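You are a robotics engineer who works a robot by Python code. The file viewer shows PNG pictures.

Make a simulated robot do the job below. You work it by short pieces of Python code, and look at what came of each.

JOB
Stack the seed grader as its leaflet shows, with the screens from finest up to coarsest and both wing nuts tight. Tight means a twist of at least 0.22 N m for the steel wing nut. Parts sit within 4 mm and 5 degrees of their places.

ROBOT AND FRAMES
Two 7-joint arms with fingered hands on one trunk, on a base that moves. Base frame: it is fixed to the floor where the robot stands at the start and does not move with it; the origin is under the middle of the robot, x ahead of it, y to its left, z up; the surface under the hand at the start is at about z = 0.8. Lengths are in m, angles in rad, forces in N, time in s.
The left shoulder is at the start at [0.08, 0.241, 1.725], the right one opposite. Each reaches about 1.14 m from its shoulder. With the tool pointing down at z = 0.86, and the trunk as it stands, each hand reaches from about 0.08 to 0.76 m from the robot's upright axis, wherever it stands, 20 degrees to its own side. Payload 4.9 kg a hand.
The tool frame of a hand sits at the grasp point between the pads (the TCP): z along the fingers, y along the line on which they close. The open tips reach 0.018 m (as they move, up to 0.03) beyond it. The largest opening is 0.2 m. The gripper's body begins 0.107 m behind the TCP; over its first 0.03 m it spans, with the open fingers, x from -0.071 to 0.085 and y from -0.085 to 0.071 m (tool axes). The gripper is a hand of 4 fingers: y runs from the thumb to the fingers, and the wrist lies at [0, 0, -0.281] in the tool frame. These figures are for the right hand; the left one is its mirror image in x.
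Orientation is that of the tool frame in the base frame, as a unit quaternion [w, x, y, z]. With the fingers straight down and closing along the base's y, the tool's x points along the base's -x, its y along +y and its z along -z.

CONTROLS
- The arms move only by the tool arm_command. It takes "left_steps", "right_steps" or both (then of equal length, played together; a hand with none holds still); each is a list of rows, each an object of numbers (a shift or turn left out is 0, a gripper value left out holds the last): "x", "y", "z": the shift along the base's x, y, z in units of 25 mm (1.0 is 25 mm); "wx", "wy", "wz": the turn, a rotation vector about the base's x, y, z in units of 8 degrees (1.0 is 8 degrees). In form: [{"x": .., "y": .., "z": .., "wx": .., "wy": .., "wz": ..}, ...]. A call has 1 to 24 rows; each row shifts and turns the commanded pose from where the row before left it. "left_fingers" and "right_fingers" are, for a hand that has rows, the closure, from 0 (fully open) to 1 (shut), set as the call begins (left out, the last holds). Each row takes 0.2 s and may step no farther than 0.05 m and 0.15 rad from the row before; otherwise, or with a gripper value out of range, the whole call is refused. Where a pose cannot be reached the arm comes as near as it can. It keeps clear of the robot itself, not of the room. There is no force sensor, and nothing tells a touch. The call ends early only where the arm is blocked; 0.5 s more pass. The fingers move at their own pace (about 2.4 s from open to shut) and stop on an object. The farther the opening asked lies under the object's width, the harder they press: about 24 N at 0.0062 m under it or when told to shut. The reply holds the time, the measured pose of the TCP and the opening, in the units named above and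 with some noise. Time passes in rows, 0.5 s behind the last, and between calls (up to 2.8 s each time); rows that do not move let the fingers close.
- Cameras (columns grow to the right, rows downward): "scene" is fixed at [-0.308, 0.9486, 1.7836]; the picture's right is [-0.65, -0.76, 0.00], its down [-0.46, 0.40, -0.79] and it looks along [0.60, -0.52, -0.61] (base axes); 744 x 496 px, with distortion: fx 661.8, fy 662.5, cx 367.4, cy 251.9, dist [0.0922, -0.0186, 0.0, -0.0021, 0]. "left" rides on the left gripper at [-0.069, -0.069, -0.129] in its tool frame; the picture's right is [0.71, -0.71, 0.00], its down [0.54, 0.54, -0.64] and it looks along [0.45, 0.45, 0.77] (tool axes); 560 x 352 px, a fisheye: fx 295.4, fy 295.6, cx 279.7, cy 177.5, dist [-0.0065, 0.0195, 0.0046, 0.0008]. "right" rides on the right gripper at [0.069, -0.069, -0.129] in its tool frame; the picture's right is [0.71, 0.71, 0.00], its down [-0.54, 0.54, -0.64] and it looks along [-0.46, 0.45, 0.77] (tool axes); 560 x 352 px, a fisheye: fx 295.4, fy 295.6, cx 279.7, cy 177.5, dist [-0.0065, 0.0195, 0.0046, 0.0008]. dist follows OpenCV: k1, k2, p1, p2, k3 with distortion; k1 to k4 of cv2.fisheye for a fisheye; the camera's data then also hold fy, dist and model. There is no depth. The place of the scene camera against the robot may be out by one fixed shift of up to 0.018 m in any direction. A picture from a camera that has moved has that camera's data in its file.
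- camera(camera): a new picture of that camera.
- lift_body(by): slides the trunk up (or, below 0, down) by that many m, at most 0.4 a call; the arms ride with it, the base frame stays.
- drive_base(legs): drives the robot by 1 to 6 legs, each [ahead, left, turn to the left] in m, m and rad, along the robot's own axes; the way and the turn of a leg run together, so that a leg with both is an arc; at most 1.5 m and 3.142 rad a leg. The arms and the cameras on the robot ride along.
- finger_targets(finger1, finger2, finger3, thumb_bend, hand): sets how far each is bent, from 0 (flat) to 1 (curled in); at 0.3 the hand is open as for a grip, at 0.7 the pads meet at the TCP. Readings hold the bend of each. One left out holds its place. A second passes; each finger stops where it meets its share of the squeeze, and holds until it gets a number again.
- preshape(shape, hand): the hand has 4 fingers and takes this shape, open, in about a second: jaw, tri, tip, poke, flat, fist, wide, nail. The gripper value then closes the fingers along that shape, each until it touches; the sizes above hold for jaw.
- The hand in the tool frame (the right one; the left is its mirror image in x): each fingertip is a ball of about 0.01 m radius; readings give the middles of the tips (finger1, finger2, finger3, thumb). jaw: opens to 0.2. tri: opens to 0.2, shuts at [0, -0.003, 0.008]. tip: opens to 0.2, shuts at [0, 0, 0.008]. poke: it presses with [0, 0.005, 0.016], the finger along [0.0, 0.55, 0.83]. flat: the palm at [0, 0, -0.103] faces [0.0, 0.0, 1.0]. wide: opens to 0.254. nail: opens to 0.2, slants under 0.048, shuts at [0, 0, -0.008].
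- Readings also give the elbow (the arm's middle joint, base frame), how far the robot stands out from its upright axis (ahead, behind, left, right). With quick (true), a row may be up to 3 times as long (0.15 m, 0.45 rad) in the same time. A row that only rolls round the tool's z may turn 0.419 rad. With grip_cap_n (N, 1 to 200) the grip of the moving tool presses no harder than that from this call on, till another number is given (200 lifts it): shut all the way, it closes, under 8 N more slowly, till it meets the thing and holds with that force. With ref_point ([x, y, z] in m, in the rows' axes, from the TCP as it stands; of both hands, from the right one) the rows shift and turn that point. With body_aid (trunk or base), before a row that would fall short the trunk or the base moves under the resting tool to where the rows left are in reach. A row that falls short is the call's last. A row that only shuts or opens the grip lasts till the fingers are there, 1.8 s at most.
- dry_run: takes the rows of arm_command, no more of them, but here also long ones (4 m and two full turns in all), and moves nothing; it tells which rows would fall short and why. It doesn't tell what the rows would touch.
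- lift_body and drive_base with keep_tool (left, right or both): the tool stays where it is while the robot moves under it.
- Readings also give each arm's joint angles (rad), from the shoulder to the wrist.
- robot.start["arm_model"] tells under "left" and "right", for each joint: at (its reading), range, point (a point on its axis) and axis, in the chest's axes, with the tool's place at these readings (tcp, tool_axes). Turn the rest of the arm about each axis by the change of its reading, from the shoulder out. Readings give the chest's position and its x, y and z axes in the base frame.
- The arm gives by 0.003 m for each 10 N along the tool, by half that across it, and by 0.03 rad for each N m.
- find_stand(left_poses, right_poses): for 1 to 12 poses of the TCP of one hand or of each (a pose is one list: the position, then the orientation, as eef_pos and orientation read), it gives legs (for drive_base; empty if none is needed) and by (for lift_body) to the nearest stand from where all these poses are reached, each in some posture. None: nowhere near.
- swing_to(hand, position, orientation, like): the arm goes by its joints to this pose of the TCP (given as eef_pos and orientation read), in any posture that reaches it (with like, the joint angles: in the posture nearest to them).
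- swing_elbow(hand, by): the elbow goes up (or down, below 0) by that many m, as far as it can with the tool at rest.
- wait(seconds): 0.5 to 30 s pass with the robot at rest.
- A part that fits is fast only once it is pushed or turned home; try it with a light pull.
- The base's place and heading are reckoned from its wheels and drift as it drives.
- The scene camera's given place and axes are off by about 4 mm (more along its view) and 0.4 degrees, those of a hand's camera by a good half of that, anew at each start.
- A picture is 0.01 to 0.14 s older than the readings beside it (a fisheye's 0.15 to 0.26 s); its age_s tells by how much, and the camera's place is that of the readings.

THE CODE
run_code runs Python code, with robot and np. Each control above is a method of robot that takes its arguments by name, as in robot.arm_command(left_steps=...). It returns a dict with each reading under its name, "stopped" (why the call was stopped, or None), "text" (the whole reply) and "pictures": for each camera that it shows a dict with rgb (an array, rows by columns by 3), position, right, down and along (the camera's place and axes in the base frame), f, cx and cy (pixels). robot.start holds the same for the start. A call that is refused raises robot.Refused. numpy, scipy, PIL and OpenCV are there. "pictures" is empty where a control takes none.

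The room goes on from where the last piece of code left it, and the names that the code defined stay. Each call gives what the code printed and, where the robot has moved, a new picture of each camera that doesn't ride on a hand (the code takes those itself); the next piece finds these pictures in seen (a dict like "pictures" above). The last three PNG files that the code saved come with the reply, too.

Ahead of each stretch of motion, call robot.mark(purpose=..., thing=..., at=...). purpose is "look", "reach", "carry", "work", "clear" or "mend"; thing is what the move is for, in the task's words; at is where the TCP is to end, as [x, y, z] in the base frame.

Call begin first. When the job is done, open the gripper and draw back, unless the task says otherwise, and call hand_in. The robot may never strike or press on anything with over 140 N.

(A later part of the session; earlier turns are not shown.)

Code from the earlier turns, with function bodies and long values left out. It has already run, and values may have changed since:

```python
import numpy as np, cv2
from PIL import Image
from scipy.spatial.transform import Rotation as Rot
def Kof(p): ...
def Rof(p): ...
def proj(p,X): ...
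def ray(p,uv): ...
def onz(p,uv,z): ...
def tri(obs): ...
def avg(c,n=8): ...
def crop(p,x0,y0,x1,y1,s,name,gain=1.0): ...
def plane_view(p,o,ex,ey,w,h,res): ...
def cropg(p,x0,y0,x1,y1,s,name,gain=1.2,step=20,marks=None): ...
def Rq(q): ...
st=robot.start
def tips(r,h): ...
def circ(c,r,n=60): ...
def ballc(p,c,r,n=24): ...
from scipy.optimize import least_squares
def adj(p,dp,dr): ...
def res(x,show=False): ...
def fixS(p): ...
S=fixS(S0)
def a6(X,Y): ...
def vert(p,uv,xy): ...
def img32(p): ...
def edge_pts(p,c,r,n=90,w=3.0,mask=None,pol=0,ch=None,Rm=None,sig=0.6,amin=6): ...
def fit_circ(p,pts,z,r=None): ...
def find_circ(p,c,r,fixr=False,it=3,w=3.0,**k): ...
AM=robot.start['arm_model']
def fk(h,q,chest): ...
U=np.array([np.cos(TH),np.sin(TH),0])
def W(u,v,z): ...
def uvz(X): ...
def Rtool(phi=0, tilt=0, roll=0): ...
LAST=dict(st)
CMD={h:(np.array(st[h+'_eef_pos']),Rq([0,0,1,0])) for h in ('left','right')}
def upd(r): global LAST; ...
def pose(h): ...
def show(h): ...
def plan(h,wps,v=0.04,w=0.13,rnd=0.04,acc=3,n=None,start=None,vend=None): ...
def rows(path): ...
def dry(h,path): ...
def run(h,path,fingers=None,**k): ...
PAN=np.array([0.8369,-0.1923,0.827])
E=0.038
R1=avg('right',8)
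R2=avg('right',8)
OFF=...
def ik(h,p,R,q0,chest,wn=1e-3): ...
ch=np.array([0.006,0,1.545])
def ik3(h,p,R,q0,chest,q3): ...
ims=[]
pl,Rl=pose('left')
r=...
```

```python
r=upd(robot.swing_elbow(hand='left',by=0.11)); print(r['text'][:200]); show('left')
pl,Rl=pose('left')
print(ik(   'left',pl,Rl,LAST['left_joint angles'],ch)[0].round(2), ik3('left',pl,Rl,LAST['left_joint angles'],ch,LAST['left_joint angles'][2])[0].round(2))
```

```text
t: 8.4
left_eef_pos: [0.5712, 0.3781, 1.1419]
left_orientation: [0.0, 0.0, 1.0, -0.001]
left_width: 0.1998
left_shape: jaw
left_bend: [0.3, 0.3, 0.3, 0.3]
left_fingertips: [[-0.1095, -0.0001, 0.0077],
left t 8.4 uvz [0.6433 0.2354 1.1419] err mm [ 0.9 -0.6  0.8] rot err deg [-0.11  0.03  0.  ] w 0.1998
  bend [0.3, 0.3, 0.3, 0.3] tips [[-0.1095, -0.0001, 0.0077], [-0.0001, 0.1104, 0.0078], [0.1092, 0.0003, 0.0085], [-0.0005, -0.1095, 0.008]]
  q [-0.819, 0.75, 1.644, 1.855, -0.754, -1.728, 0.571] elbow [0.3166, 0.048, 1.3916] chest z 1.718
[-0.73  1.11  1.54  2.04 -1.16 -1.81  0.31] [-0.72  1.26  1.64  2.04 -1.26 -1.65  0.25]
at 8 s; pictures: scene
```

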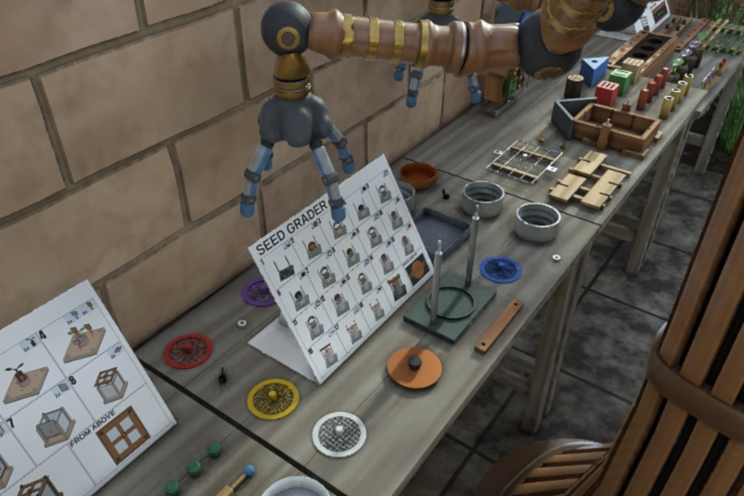

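```python
S1=fixS(avg('scene',12))
cropg(S1,385,140,575,260,8,'a.png',1.3,10)
chn=np.array(LAST['chest position']); qn=np.array(LAST['left_joint angles'])
for tgt in [(0.42,0.62,1.10)]:
  for q3 in (0,-0.6,-1.0,-1.3,-1.5):
    qa,_,_=ik('left',np.array(tgt),Rtool(30),st['left_joint angles'],chn)
    q1,e,pts=ik3('left',np.array(tgt),Rtool(30),qa,chn,q3)
    ql,e2,ptl=ik3('left',np.array(tgt),Rtool(30),q1,ch,q3)
    print(q3,q1.round(2),pts[3].round(3),'low',ql.round(2),ptl[3].round(3))
    for k in (0.15,0.3,0.5,0.7,0.85):
        t,Rt,pp,_=fk('left',qn+k*(q1-qn),chn); print('    ',k,uvz(t).round(3),'z axis',uvz(Rt[:,2]).round(2))
```

```text
0 [ 0.85  0.14  0.    1.78 -0.   -1.92 -0.1 ] [0.152 0.319 1.281] low [ 0.85  0.31  0.    2.01 -0.   -2.32 -0.09] [0.198 0.374 1.132]
     0.15 [0.694 0.332 1.191] z axis [ 0.13  0.06 -0.99]
     0.3 [0.712 0.414 1.223] z axis [ 0.19  0.13 -0.97]
     0.5 [0.698 0.495 1.232] z axis [ 0.2   0.19 -0.96]
     0.7 [0.651 0.536 1.199] z axis [ 0.14  0.18 -0.97]
     0.85 [0.602 0.536 1.154] z axis [ 0.07  0.11 -0.99]
-0.6 [ 1.38  0.17 -0.6   1.78  0.1  -1.92  0.  ] [0.126 0.343 1.283] low [ 1.35  0.37 -0.6   2.01  0.27 -2.3   0.16] [0.145 0.424 1.14 ]
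     0.15 [0.717 0.353 1.219] z axis [ 0.18  0.09 -0.98]
     0.3 [0.741 0.452 1.272] z axis [ 0.26  0.19 -0.95]
     0.5 [0.72  0.542 1.284] z axis [ 0.26  0.27 -0.93]
     0.7 [0.66  0.576 1.231] z axis [ 0.17  0.25 -0.95]
     0.85 [0.602 0.561 1.167] z axis [ 0.08  0.16 -0.98]
-1.0 [ 1.71  0.23 -1.    1.78  0.21 -1.9   0.11] [0.101 0.37  1.288] low [ 1.65  0.49 -1.    2.01  0.53 -2.22  0.39] [0.097 0.476 1.162]
     0.15 [0.736 0.362 1.241] z axis [ 0.22  0.1  -0.97]
     0.3 [0.766 0.469 1.312] z axis [ 0.32  0.22 -0.92]
     0.5 [0.745 0.562 1.329] z axis [ 0.32  0.32 -0.89]
     0.7 [0.678 0.594 1.26 ] z axis [ 0.21  0.29 -0.93]
     0.85 [0.611 0.572 1.179] z axis [ 0.1   0.18 -0.98]
-1.3 [ 1.9   0.36 -1.3   1.78  0.36 -1.86  0.25] [0.068 0.412 1.303] low [ 1.81  0.7  -1.3   2.01  0.79 -2.07  0.62] [0.048 0.54  1.211]
     0.15 [0.757 0.359 1.263] z axis [ 0.27  0.1  -0.96]
     0.3 [0.8   0.466 1.356] z axis [ 0.41  0.23 -0.88]
     0.5 [0.788 0.557 1.387] z axis [ 0.42  0.33 -0.84]
     0.7 [0.721 0.593 1.305] z axis [ 0.3   0.31 -0.9 ]
     0.85 [0.639 0.575 1.202] z axis [ 0.15  0.2  -0.97]
-1.5 [ 1.96  0.51 -1.5   1.78  0.53 -1.79  0.41] [0.037 0.463 1.33 ] low [ 1.87  0.93 -1.5   2.01  0.99 -1.88  0.78] [0.016 0.597 1.279]
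     0.15 [0.779 0.349 1.284] z axis [ 0.33  0.09 -0.94]
     0.3 [0.837 0.448 1.404] z axis [ 0.51  0.21 -0.84]
     0.5 [0.841 0.53  1.456] z axis [ 0.55  0.32 -0.77]
     0.7 [0.779 0.571 1.364] z axis [ 0.42  0.31 -0.85]
     0.85 [0.681 0.567 1.234] z axis [ 0.23  0.21 -0.95]
at 8 s; pictures: a.png
```

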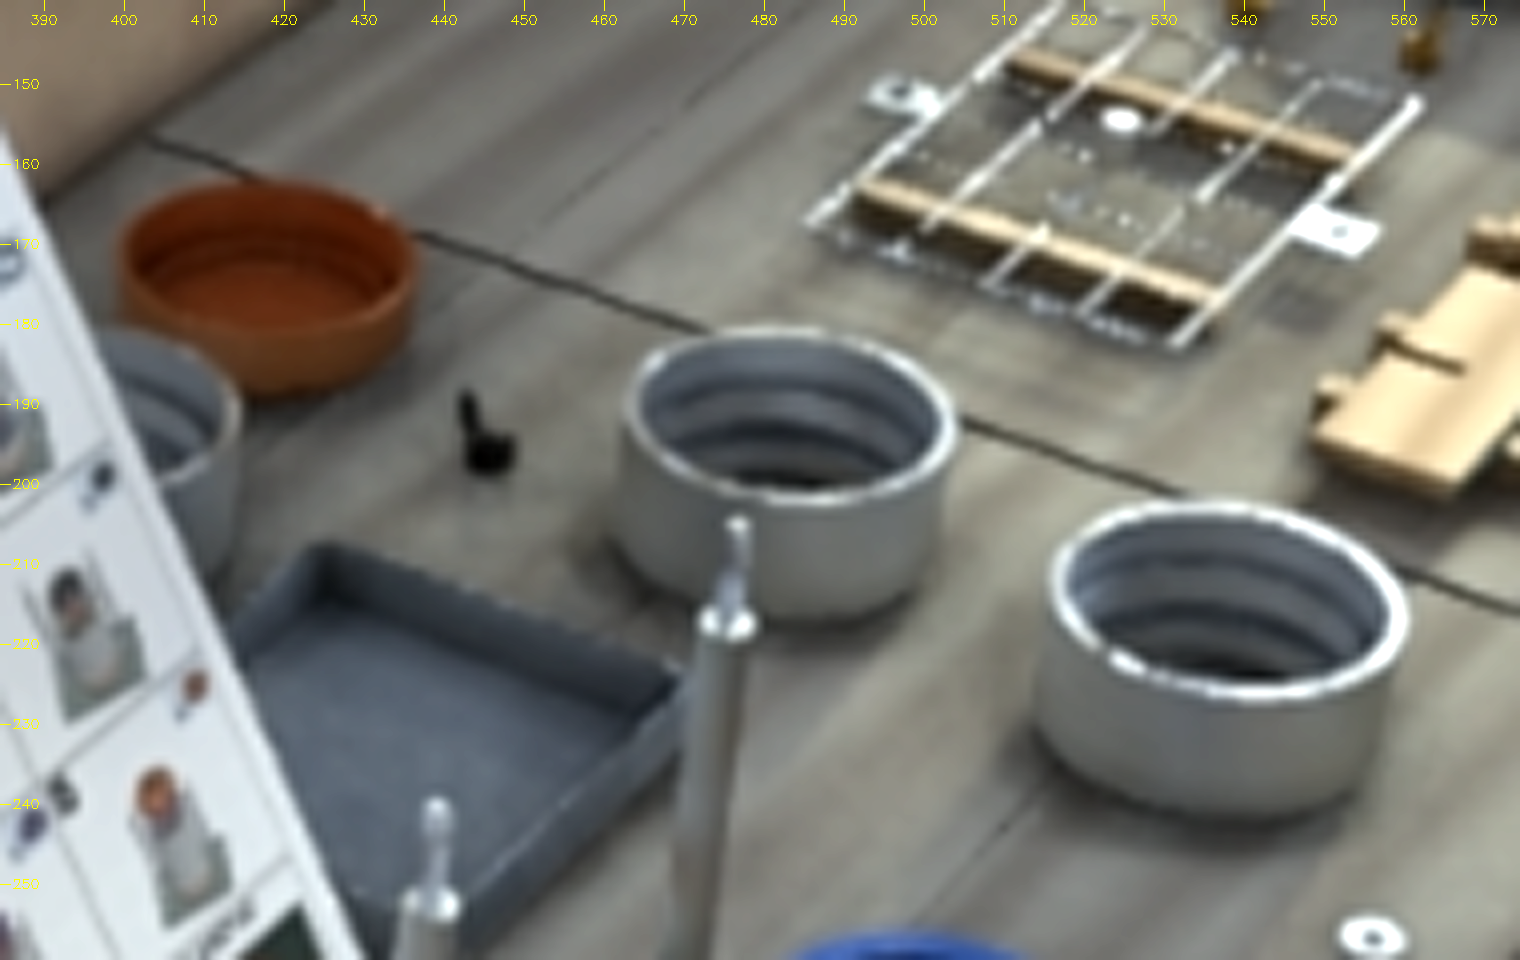

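```python
robot.mark(purpose='mend',thing='left elbow out of the way of the seed grader',at=[0.571,0.378,1.141])
r=upd(robot.swing_elbow(hand='left',by=-0.11)); show('left')
CMD['left']=pose('left')
tgt=W(0.54,0.50,1.12)
path=plan('left',[(tgt,Rtool(-50))],w=0.145)
dry('left',path)
```

```text
left t 11.5 uvz [0.6428 0.2373 1.1397] err mm [ 0.4  1.2 -1.4] rot err deg [0.14 0.08 0.  ] w 0.1998
  bend [0.3, 0.3, 0.3, 0.3] tips [[-0.1095, -0.0001, 0.0077], [-0.0001, 0.1104, 0.0078], [0.1092, 0.0003, 0.0085], [-0.0005, -0.1095, 0.008]]
  q [-0.134, 0.18, 0.464, 1.854, -0.089, -2.011, 1.208] elbow [0.2002, 0.2446, 1.2829] chest z 1.7171
18 rows: every row is in reach
left fingertips at the last pose, as now bent (base frame): [[0.342, 0.523, 1.115], [0.496, 0.546, 1.114], [0.473, 0.7, 1.114], [0.319, 0.677, 1.114]]
at 11 s; pictures: scene
```

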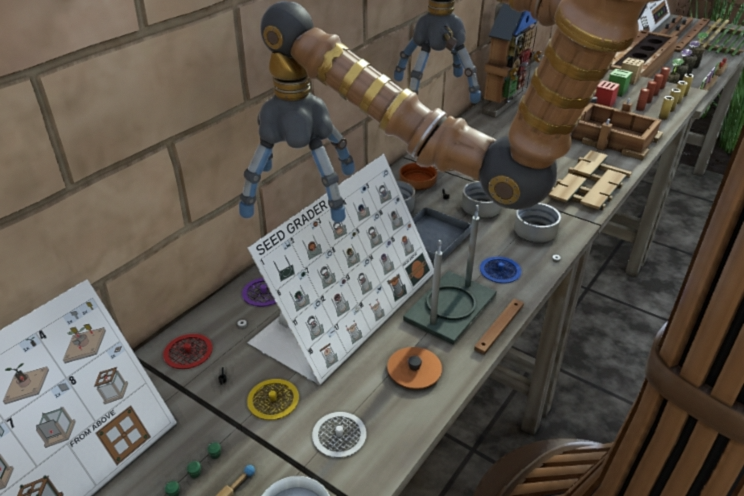

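```python
robot.mark(purpose='reach',thing='yellow screen',at=list(W(0.54,0.50,0.945)))
run('left',path)
L1=avg('left',8)
cropg(L1,0,0,560,352,2.5,'a.png',1.2,40)
print(uvz(tips(LAST,'left')).round(3))
```

```text
left t 16.2 uvz [0.5393 0.4983 1.1237] err mm [-0.7 -1.7  3.7] rot err deg [-0.25  0.06 -0.06] w 0.1998
  bend [0.3, 0.3, 0.3, 0.3] tips [[-0.1095, -0.0001, 0.0077], [-0.0001, 0.1104, 0.0078], [0.1092, 0.0003, 0.0085], [-0.0005, -0.1095, 0.008]]
  q [0.408, 0.134, 0.487, 1.862, -0.063, -1.979, -1.555] elbow [0.1604, 0.2959, 1.2798] chest z 1.7186
[[0.455 0.428 1.116]
 [0.61  0.414 1.116]
 [0.623 0.568 1.115]
 [0.469 0.582 1.115]]
at 16 s; pictures: scene, a.png
```

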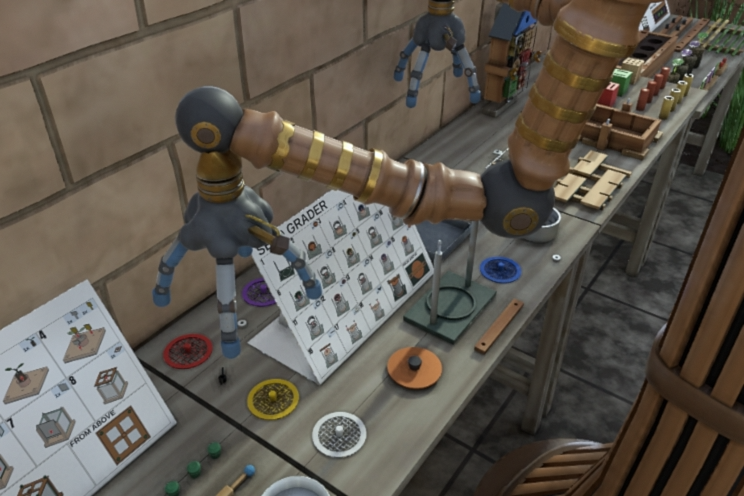

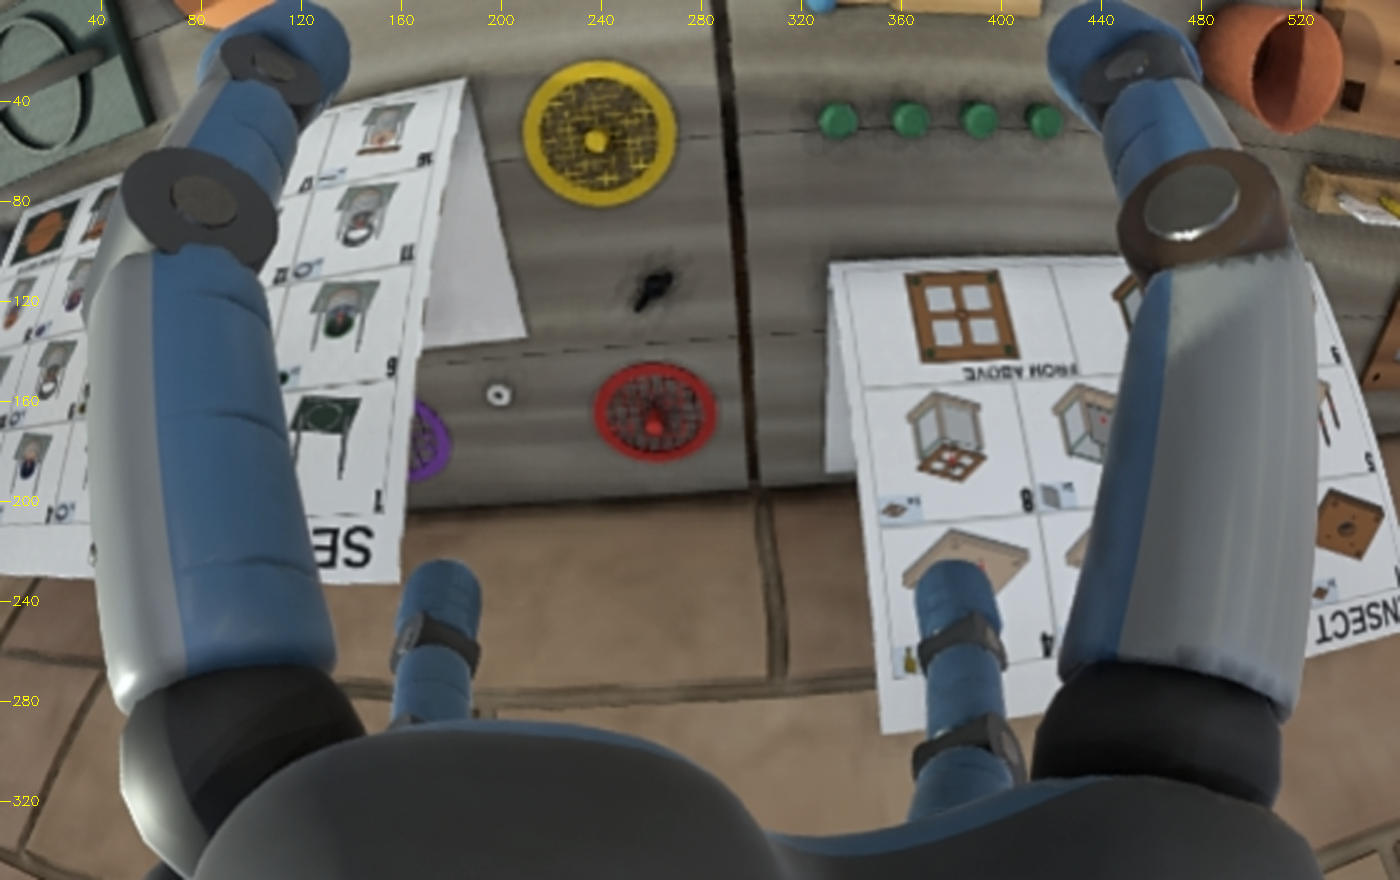

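```python
S2=fixS(avg('scene',12))
robot.mark(purpose='reach',thing='pan',at=[0.80,-0.201,0.835])
r=upd(robot.lift_body(by=-0.175))
for h in CMD: CMD[h]=(CMD[h][0]-[0,0,0.175],CMD[h][1])
show('right');show('left')
R2=avg('right',8); L2=avg('left',8)
cropg(R2,130,0,450,260,4.5,'a.png',1.2,20)
cropg(L2,0,0,560,352,2.5,'b.png',1.2,40)
```

```text
right t 18.9 uvz [ 0.7316 -0.3796  0.9205] err mm [0.  1.4 2.5] rot err deg [-0.16  0.02  0.25] w 0.1998
  bend [0.3, 0.3, 0.3, 0.3] tips [[0.1093, -0.0003, 0.008], [0.0003, 0.1093, 0.0074], [-0.1085, 0.0006, 0.0082], [0.0, -0.1105, 0.0076]]
  q [-0.016, 0.642, -0.077, 1.007, 0.045, -1.644, -0.157] elbow [0.3795, -0.2347, 1.212] chest z 1.5457
left t 18.9 uvz [0.5387 0.5    0.9481] err mm [-1.3 -0.   3.1] rot err deg [-0.25  0.06 -0.06] w 0.1998
  bend [0.3, 0.3, 0.3, 0.3] tips [[-0.1095, -0.0001, 0.0077], [-0.0001, 0.1104, 0.0078], [0.1092, 0.0003, 0.0085], [-0.0005, -0.1095, 0.008]]
  q [0.389, 0.134, 0.508, 1.859, -0.065, -1.974, -1.557] elbow [0.1629, 0.2934, 1.1085] chest z 1.5457
at 19 s; pictures: scene, a.png, b.png
```

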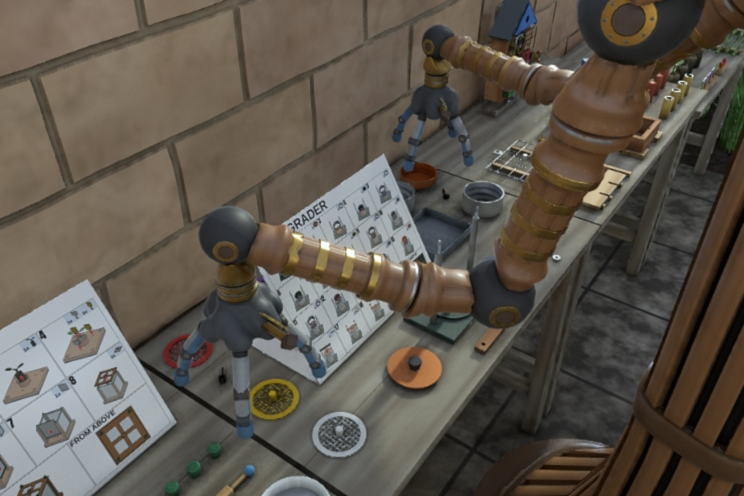

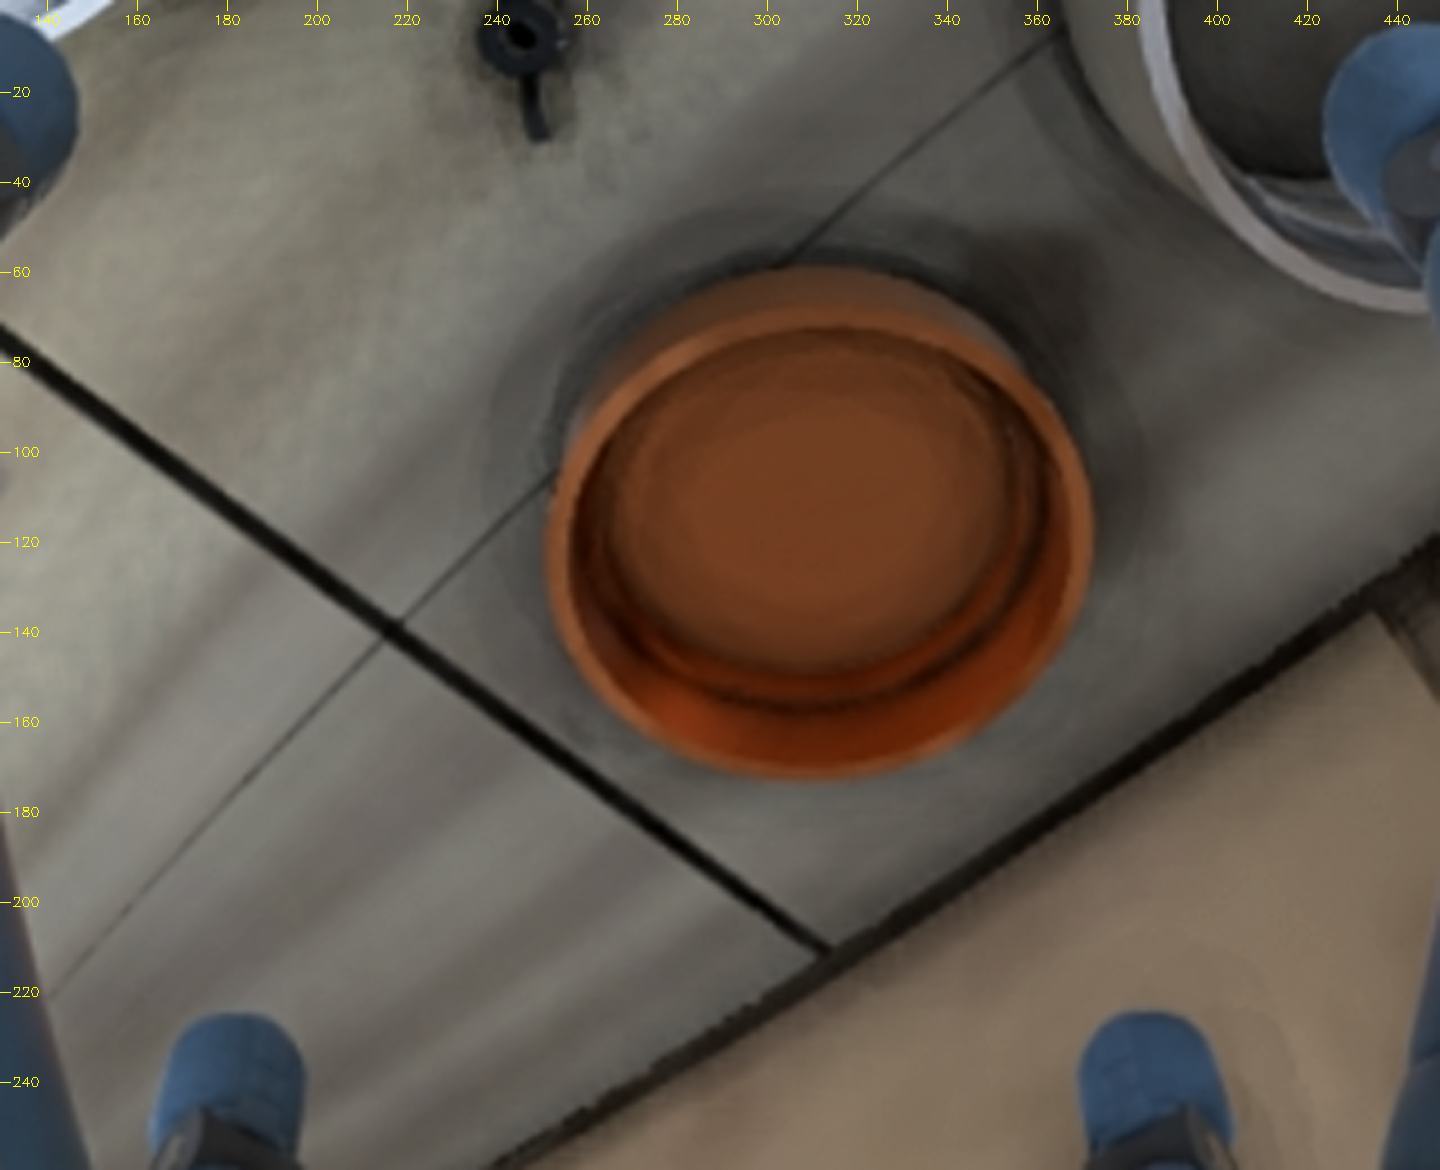

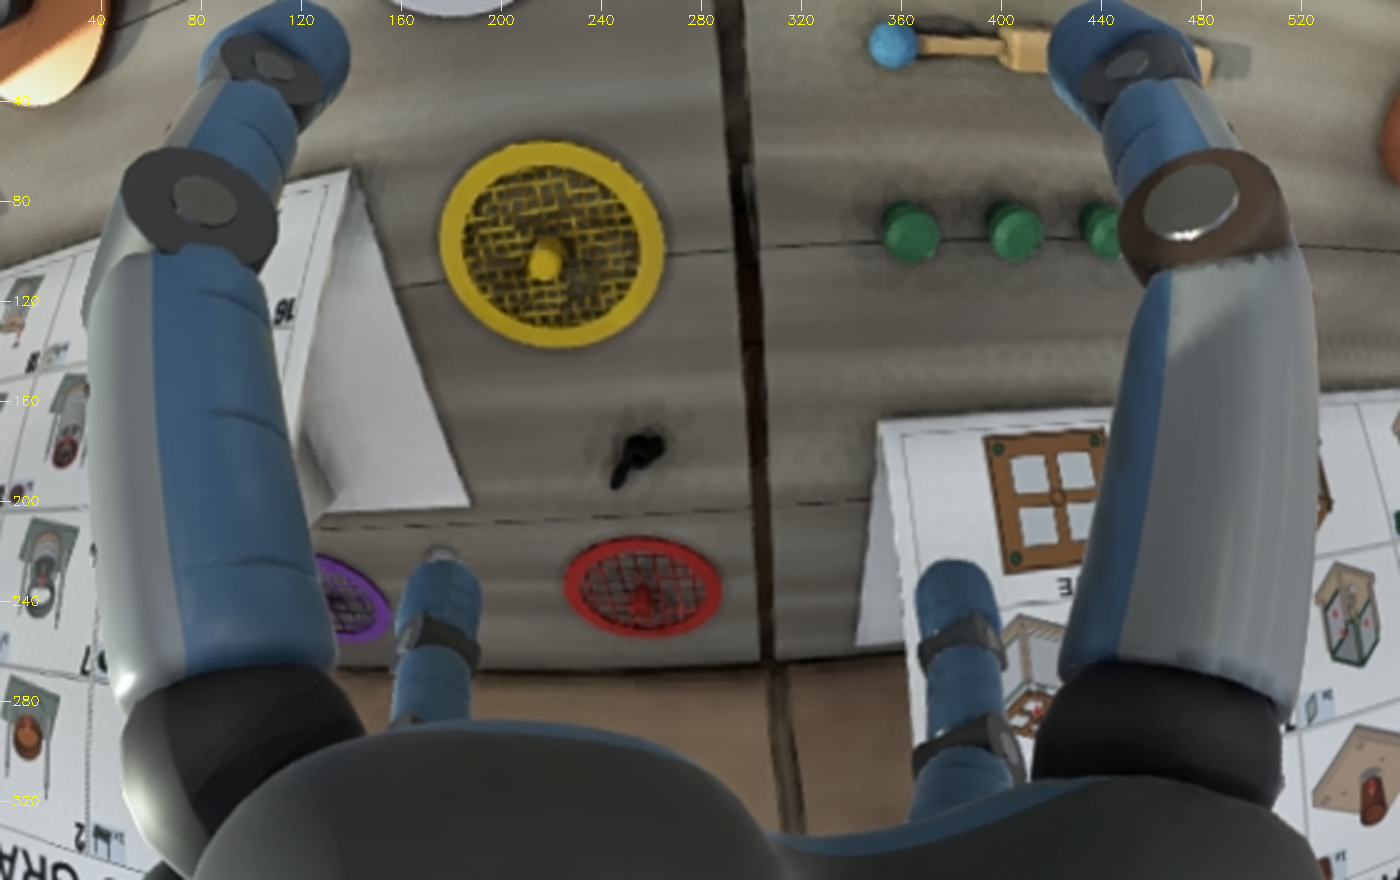

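```python
for i in range(3):
    r=robot.camera(camera='right'); print(r['pictures']['right']['position'],r['pictures']['right']['along'],list(r.keys()))
def circ_res(p,pts,c,r,Rm=np.eye(3)):
    d=ray(p,pts); n=Rm[:,2]; t=((c-p['position'])@n)/(d@n); X=p['position']+d*t[:,None]
    rad=X-c; rr=np.linalg.norm(rad,axis=1); Y=c+rad*(r/rr)[:,None]
    tg=np.cross(n,rad/rr[:,None]); a=proj(p,Y); tt=proj(p,Y+1e-4*tg)-a; tt/=np.linalg.norm(tt,axis=1)[:,None]
    e=pts-a; return e[:,0]*tt[:,1]-e[:,1]*tt[:,0]
def mfit(obs,c,r,fixr=False,fixz=False):
    def f(x):
        cc=np.r_[x[:2],c[2] if fixz else x[2]]
        return np.concatenate([circ_res(p,pts,cc,r if fixr else x[3]) for p,pts in obs]+[1e-3*(x-np.r_[c,r])])
    so=least_squares(f,np.r_[c,r],loss='cauchy',f_scale=0.4,x_scale=0.01); return so.x[:3],so.x[3],np.median(np.abs(so.fun))
RED=[1,-0.5,-0.5]
obs=[]
for p in (R1,R2):
    c,r,e,pts=find_circ(p,PAN,0.053,w=4,ch=[1,0,0],pol=-1); print(c,r,e,len(pts)); obs.append((p,pts))
print(mfit(obs,PAN,0.053))
c,r,e,pts=find_circ(S1,PAN,0.053,w=2,ch=RED,pol=-1,mask=lambda a:np.cos(a-np.radians(-45))>-0.2); print(c,r,e,len(pts))
print(mfit(obs+[(S1,pts)],PAN,0.053))
c,r,e=mfit(obs,PAN,0.053)
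cropg(R2,230,40,400,190,8,'a.png',1.5,20,marks=[obs[1][1],(proj(R2,circ(np.r_[c[:2],0.801],r)),(0,255,0))])
```

```text
[ 0.716  -0.1491  1.0491] [ 0.5489 -0.3348 -0.7659] ['stopped', 'text', 'taken', 'pictures']
[ 0.716  -0.1491  1.0491] [ 0.5489 -0.3348 -0.7659] ['stopped', 'text', 'taken', 'pictures']
[ 0.716  -0.1491  1.0491] [ 0.5489 -0.3348 -0.7659] ['stopped', 'text', 'taken', 'pictures']
[ 0.83894048 -0.19258144  0.827     ] 0.053550016609387435 0.00016394250263459392 89
[ 0.83976852 -0.19116876  0.827     ] 0.05343894098428391 0.00013533386206518103 66
(array([ 0.83877983, -0.19105175,  0.82866727]), np.float64(0.053032148585962925), np.float64(0.30789910794254))
[ 0.83731992 -0.19266698  0.827     ] 0.05254370705737349 0.0002856637197177561 51
(array([ 0.83930812, -0.19151145,  0.8269593 ]), np.float64(0.053363928028423435), np.float64(0.47124153651098766))
at 19 s; pictures: a.png
```

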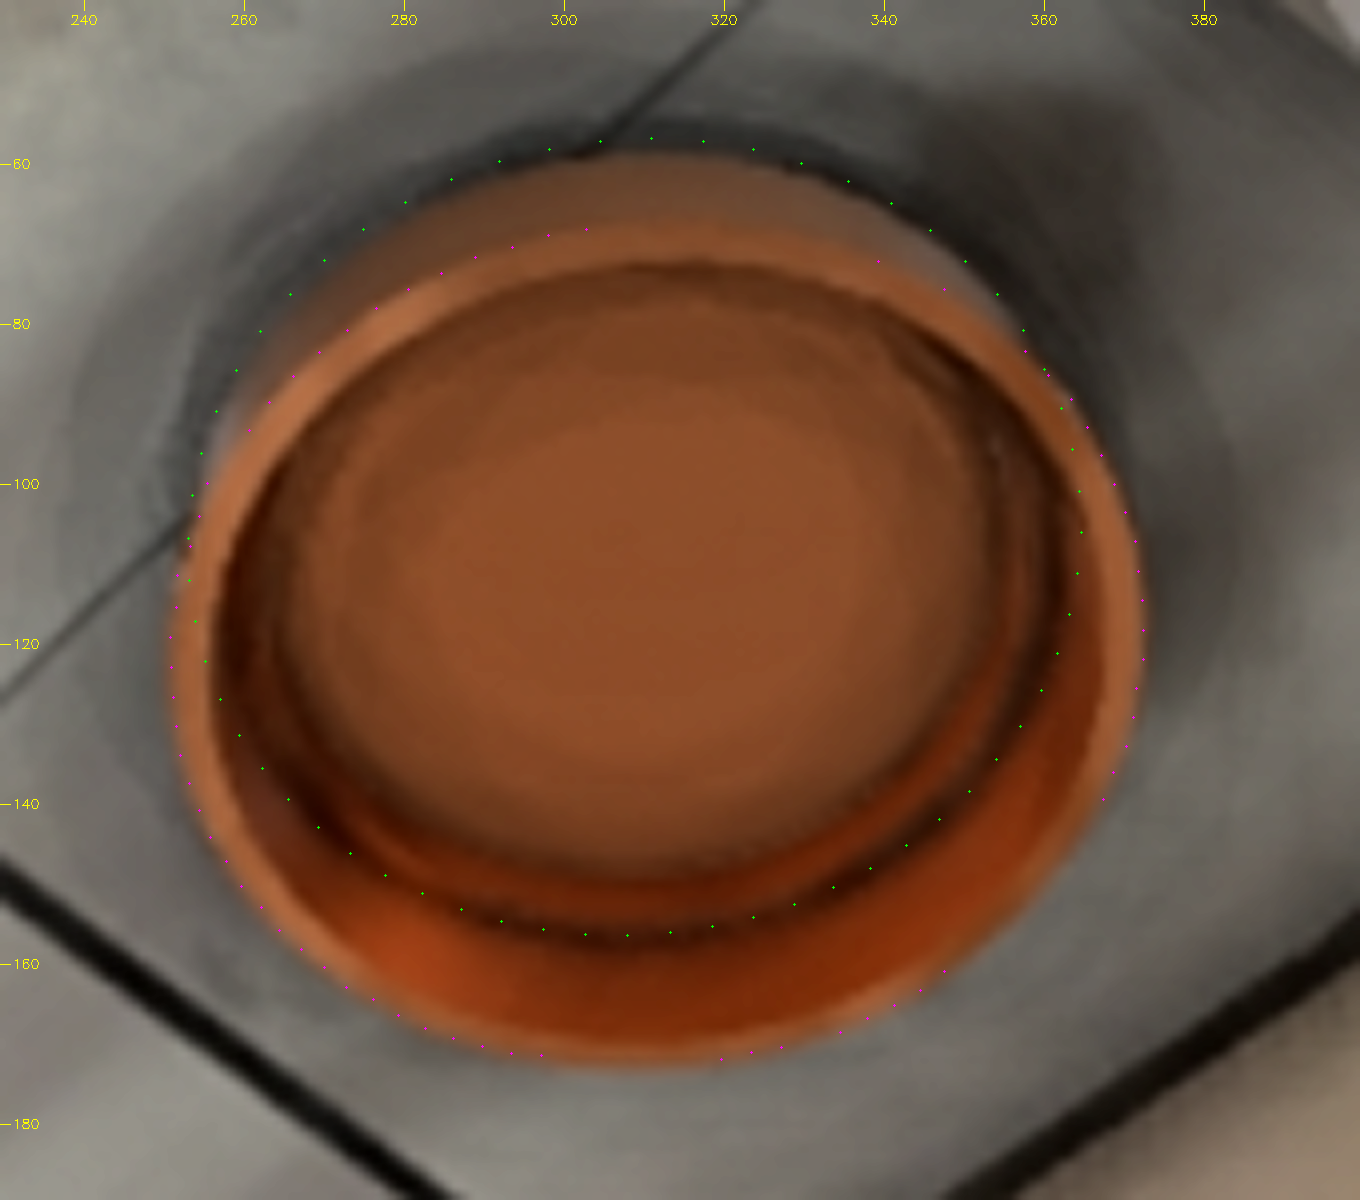

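```python
FD=[]
def fing(h,f1=None,f2=None,f3=None,th=None):
    kw={k:float(v) for k,v in dict(finger1=f1,finger2=f2,finger3=f3,thumb_bend=th).items() if v is not None}
    r=upd(robot.finger_targets(hand=h,**kw)); FD.append((h,r[h+'_bend'],r[h+'_fingertips']))
    print('bend',r[h+'_bend'],'tips',r[h+'_fingertips'],'w',r[h+'_width'],r[h+'_shape']); return r
r=fing('right',0.50,0.29,0.50,0.60)
print(r['text'][:300]); print(uvz(tips(LAST,'right')).round(4))
R3=avg('right',4)
cropg(R3,0,0,560,352,2.5,'a.png',1.3,40,marks=[ballc(R3,t,0.01) for t in tips(LAST,'right')])
```

```text
bend [0.42, 0.28, 0.42, 0.6] tips [[0.0769, -0.0008, 0.0131], [0.0, 0.1127, 0.0072], [-0.0764, -0.0002, 0.0141], [0.0, -0.047, 0.0144]] w 0.0754 fingers
t: 20.2
left_eef_pos: [0.4082, 0.6113, 0.9478]
left_orientation: [0.002, 0.894, 0.449, -0.001]
left_width: 0.1998
left_shape: jaw
left_bend: [0.3, 0.3, 0.3, 0.3]
left_fingertips: [[-0.1095, -0.0001, 0.0077], [-0.0001, 0.1104, 0.0078], [0.1092, 0.0003, 0.0085], [-0.0005, -0.1095, 0.008]]
left_joint a
[[ 0.7306 -0.3027  0.9068]
 [ 0.8445 -0.3791  0.9129]
 [ 0.7319 -0.456   0.9062]
 [ 0.6848 -0.3798  0.9057]]
at 20 s; pictures: scene, a.png
```

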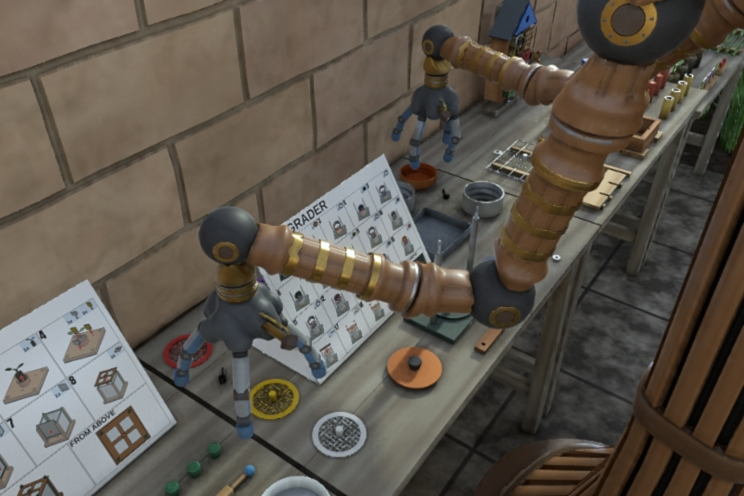

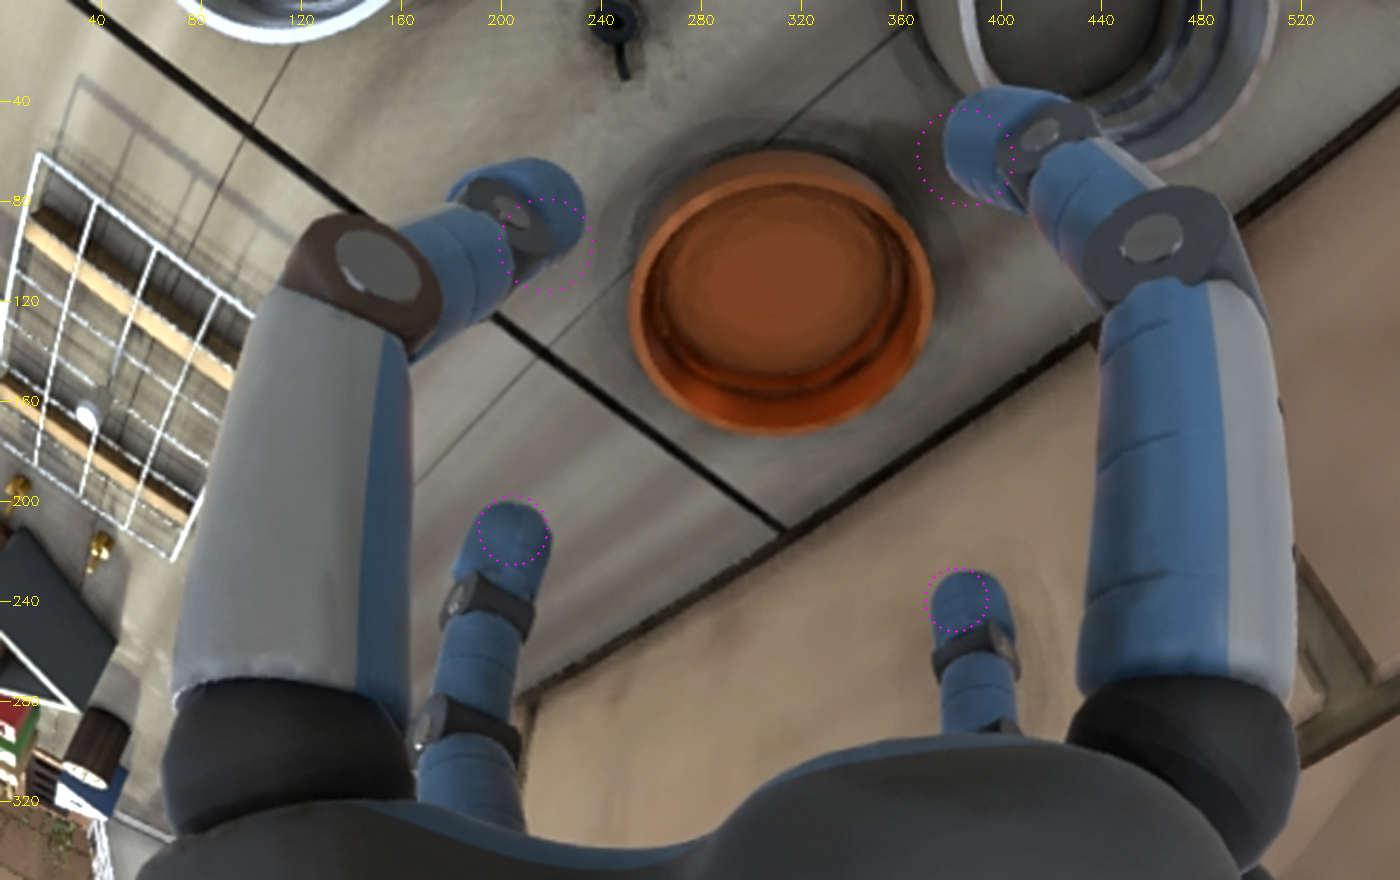

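```python
r=robot.dry_run(right_steps=[{'x':0}]); print(r)
R3=avg('right',4)
cropg(R3,0,0,560,352,2.5,'a.png',1.3,40,marks=[ballc(R3,t,0.01) for t in tips(LAST,'right')])
```

```text
{'stopped': None, 'text': 'every row is in reach\nright fingertips at the last pose, as now bent (base frame): [[0.782, -0.125, 0.905], [0.909, -0.174, 0.912], [0.817, -0.275, 0.905], [0.754, -0.211, 0.904]]', 'every row is in reach': '', 'right fingertips at the last pose, as now bent (base frame)': [[0.782, -0.125, 0.905], [0.909, -0.174, 0.912], [0.817, -0.275, 0.905], [0.754, -0.211, 0.904]], 'pictures': {}}
at 20 s; pictures: scene, a.png
```

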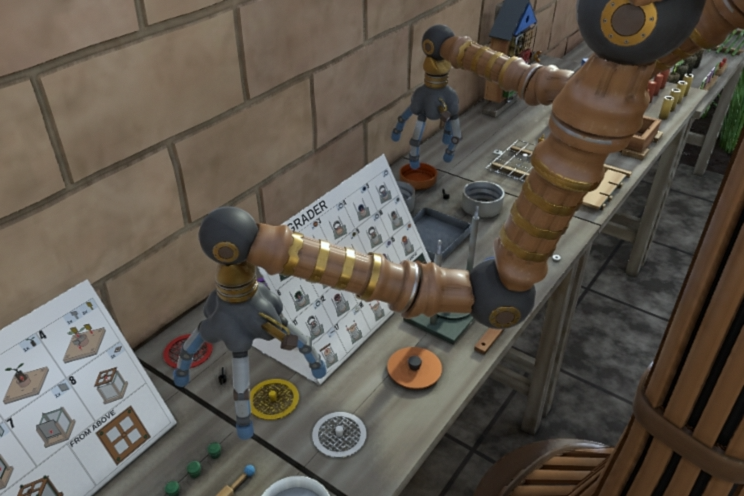

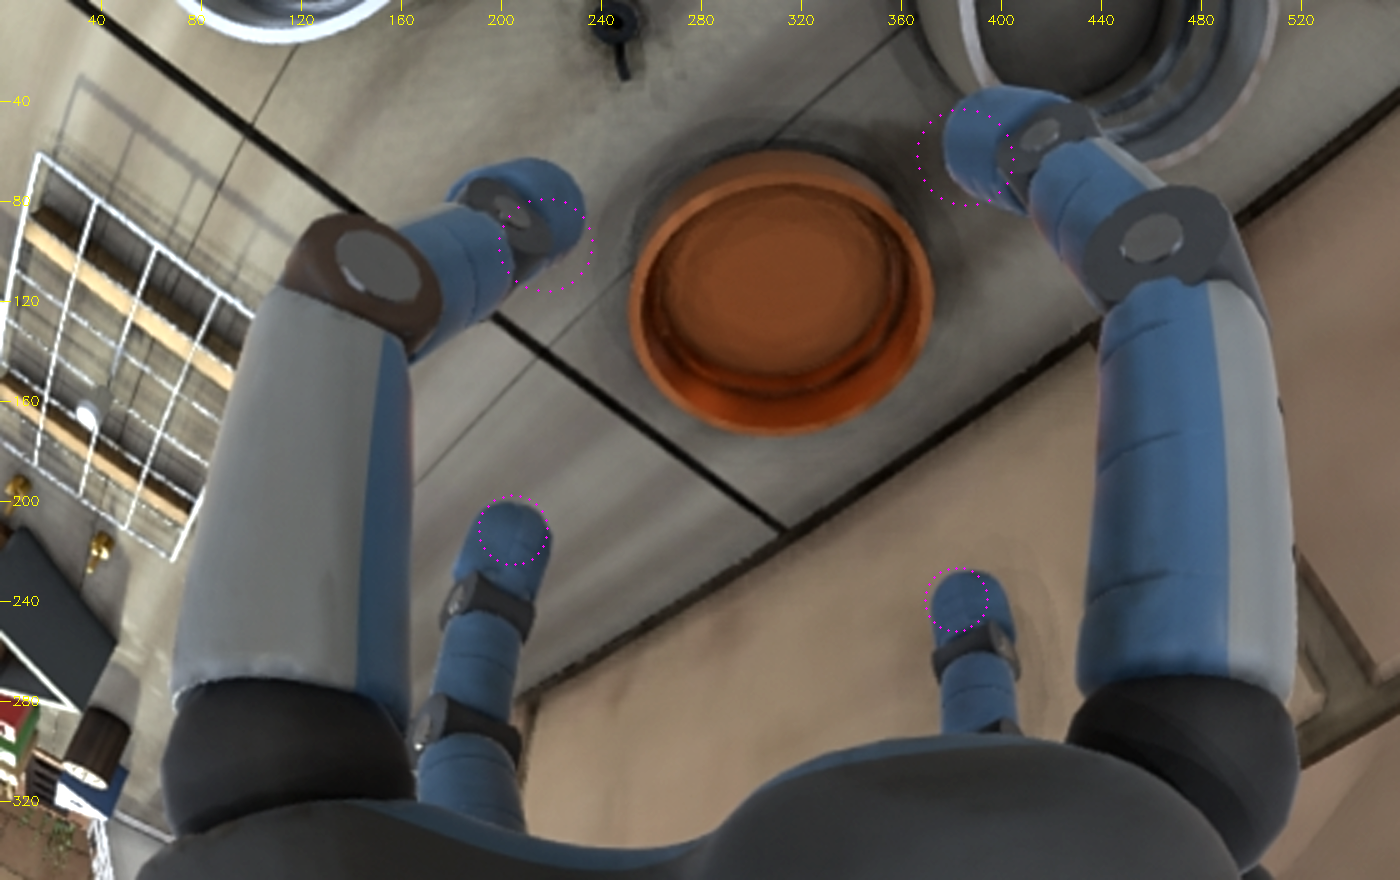

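```python
PAN=np.array([0.839,-0.191,0.828])
run('right',plan('right',[(np.r_[(PAN-E*U)[:2],0.862],Rtool())],v=0.02))
FD.append(('right',LAST['right_bend'],LAST['right_fingertips']))
R3=avg('right',4)
c,r,e,pts=find_circ(R3,PAN,0.053,w=5,ch=RED,pol=-1); print(uvz(c),r,e,len(pts))
print('tip radii from pan centre',np.linalg.norm((tips(LAST,'right')-c)[:,:2],axis=1), tips(LAST,'right')[:,2])
cropg(R3,100,0,480,300,3.5,'a.png',1.3,40,marks=[ballc(R3,t,0.01) for t in tips(LAST,'right')]+[pts])
```

```text
right t 21.6 uvz [ 0.7319 -0.3792  0.8639] err mm [-2.   1.   1.9] rot err deg [-0.16  0.02  0.25] w 0.0541
  bend [0.5, 0.28, 0.5, 0.6] tips [[0.059, 0.0004, 0.0088], [0.0, 0.1127, 0.0072], [-0.06, -0.0004, 0.0084], [-0.0001, -0.0355, 0.0084]]
  q [-0.023, 0.665, -0.077, 0.831, 0.047, -1.491, -0.157] elbow [0.3874, -0.2307, 1.2185] chest z 1.5456
[ 0.74809964 -0.36354862  0.828     ] 0.0356735885330513 0.00015968933396828464 6
tip radii from pan centre [0.04614573 0.09772791 0.07746135 0.05407959] [0.85493418 0.85666215 0.85566869 0.85551225]
at 22 s; pictures: scene, a.png
```

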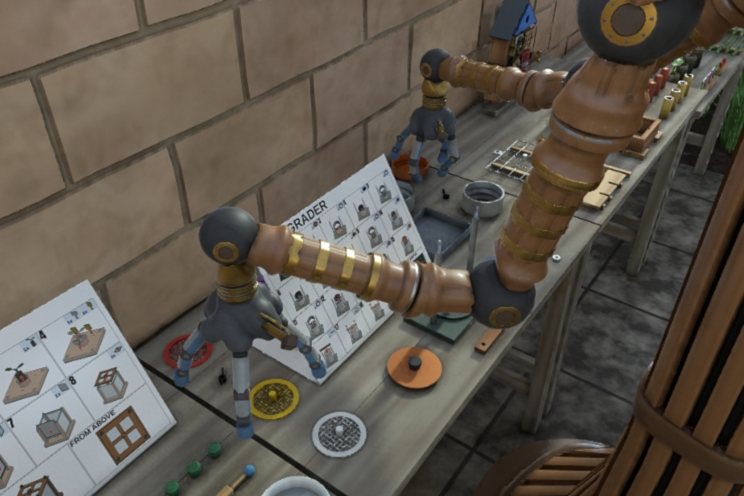

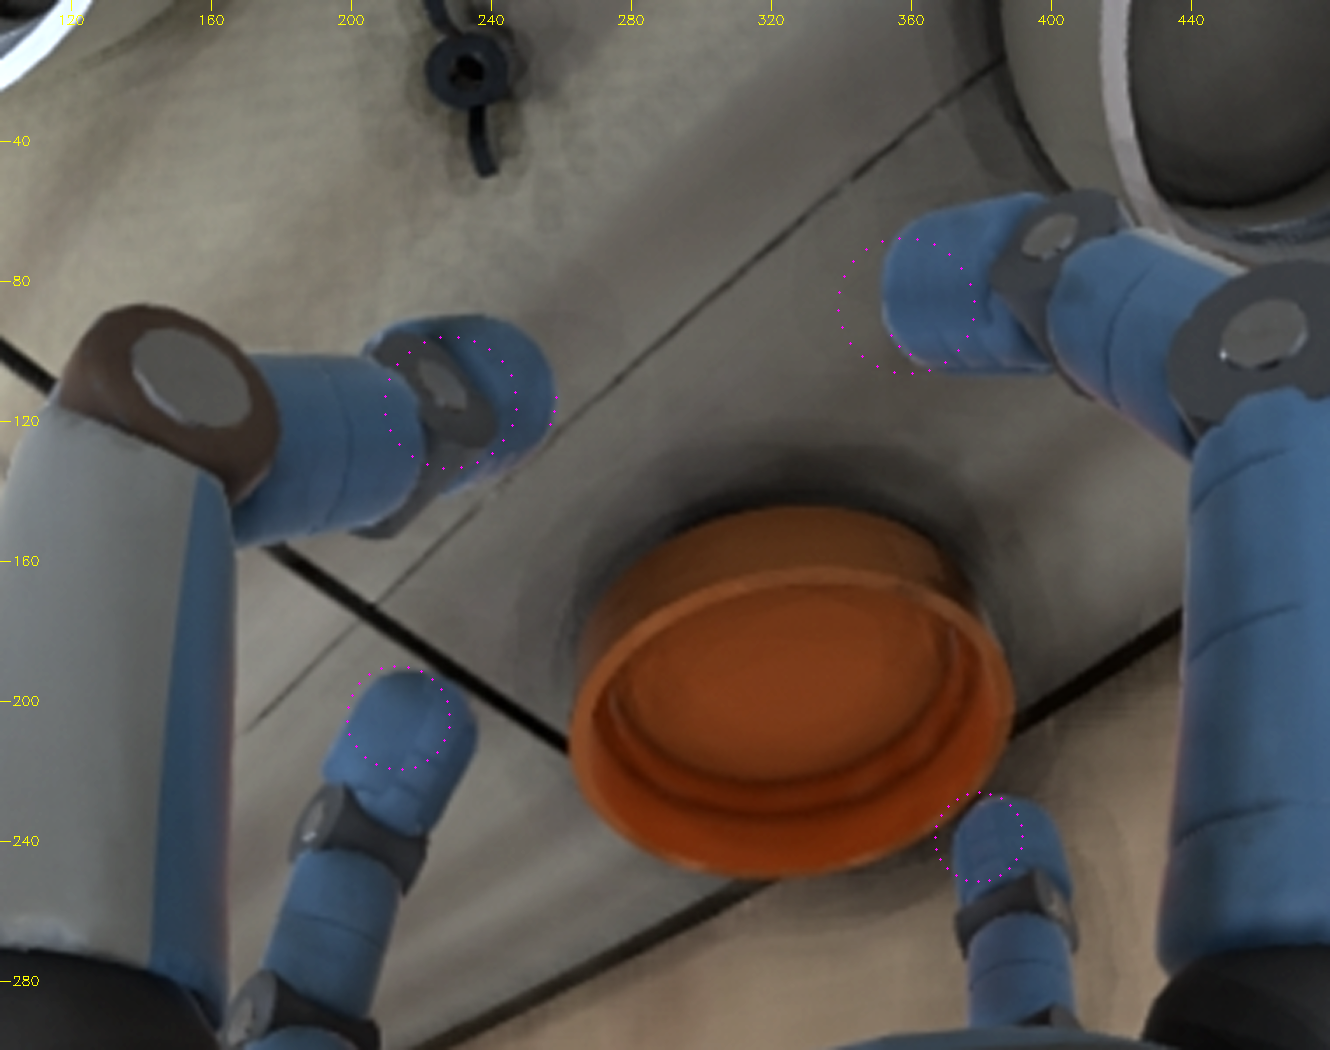

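```python
p=robot.camera(camera='right')['pictures']['right']; print(p['position'],p['age_s'])
R3=avg('right',4)
cropg(R3,100,0,480,300,3.5,'a.png',1.3,40,marks=[ballc(R3,t,0.01) for t in tips(LAST,'right')]+[(proj(R3,circ(PAN,0.053)),(0,255,0))])
Sx=fixS(avg('scene',8))
cropg(Sx,370,90,480,210,10,'b.png',1.3,20,marks=[ballc(Sx,t,0.01) for t in tips(LAST,'right')]+[(proj(Sx,circ(PAN,0.053)),(0,255,0))])
```

```text
[ 0.7178 -0.1468  0.9931] 0.221
at 22 s; pictures: a.png, b.png
```

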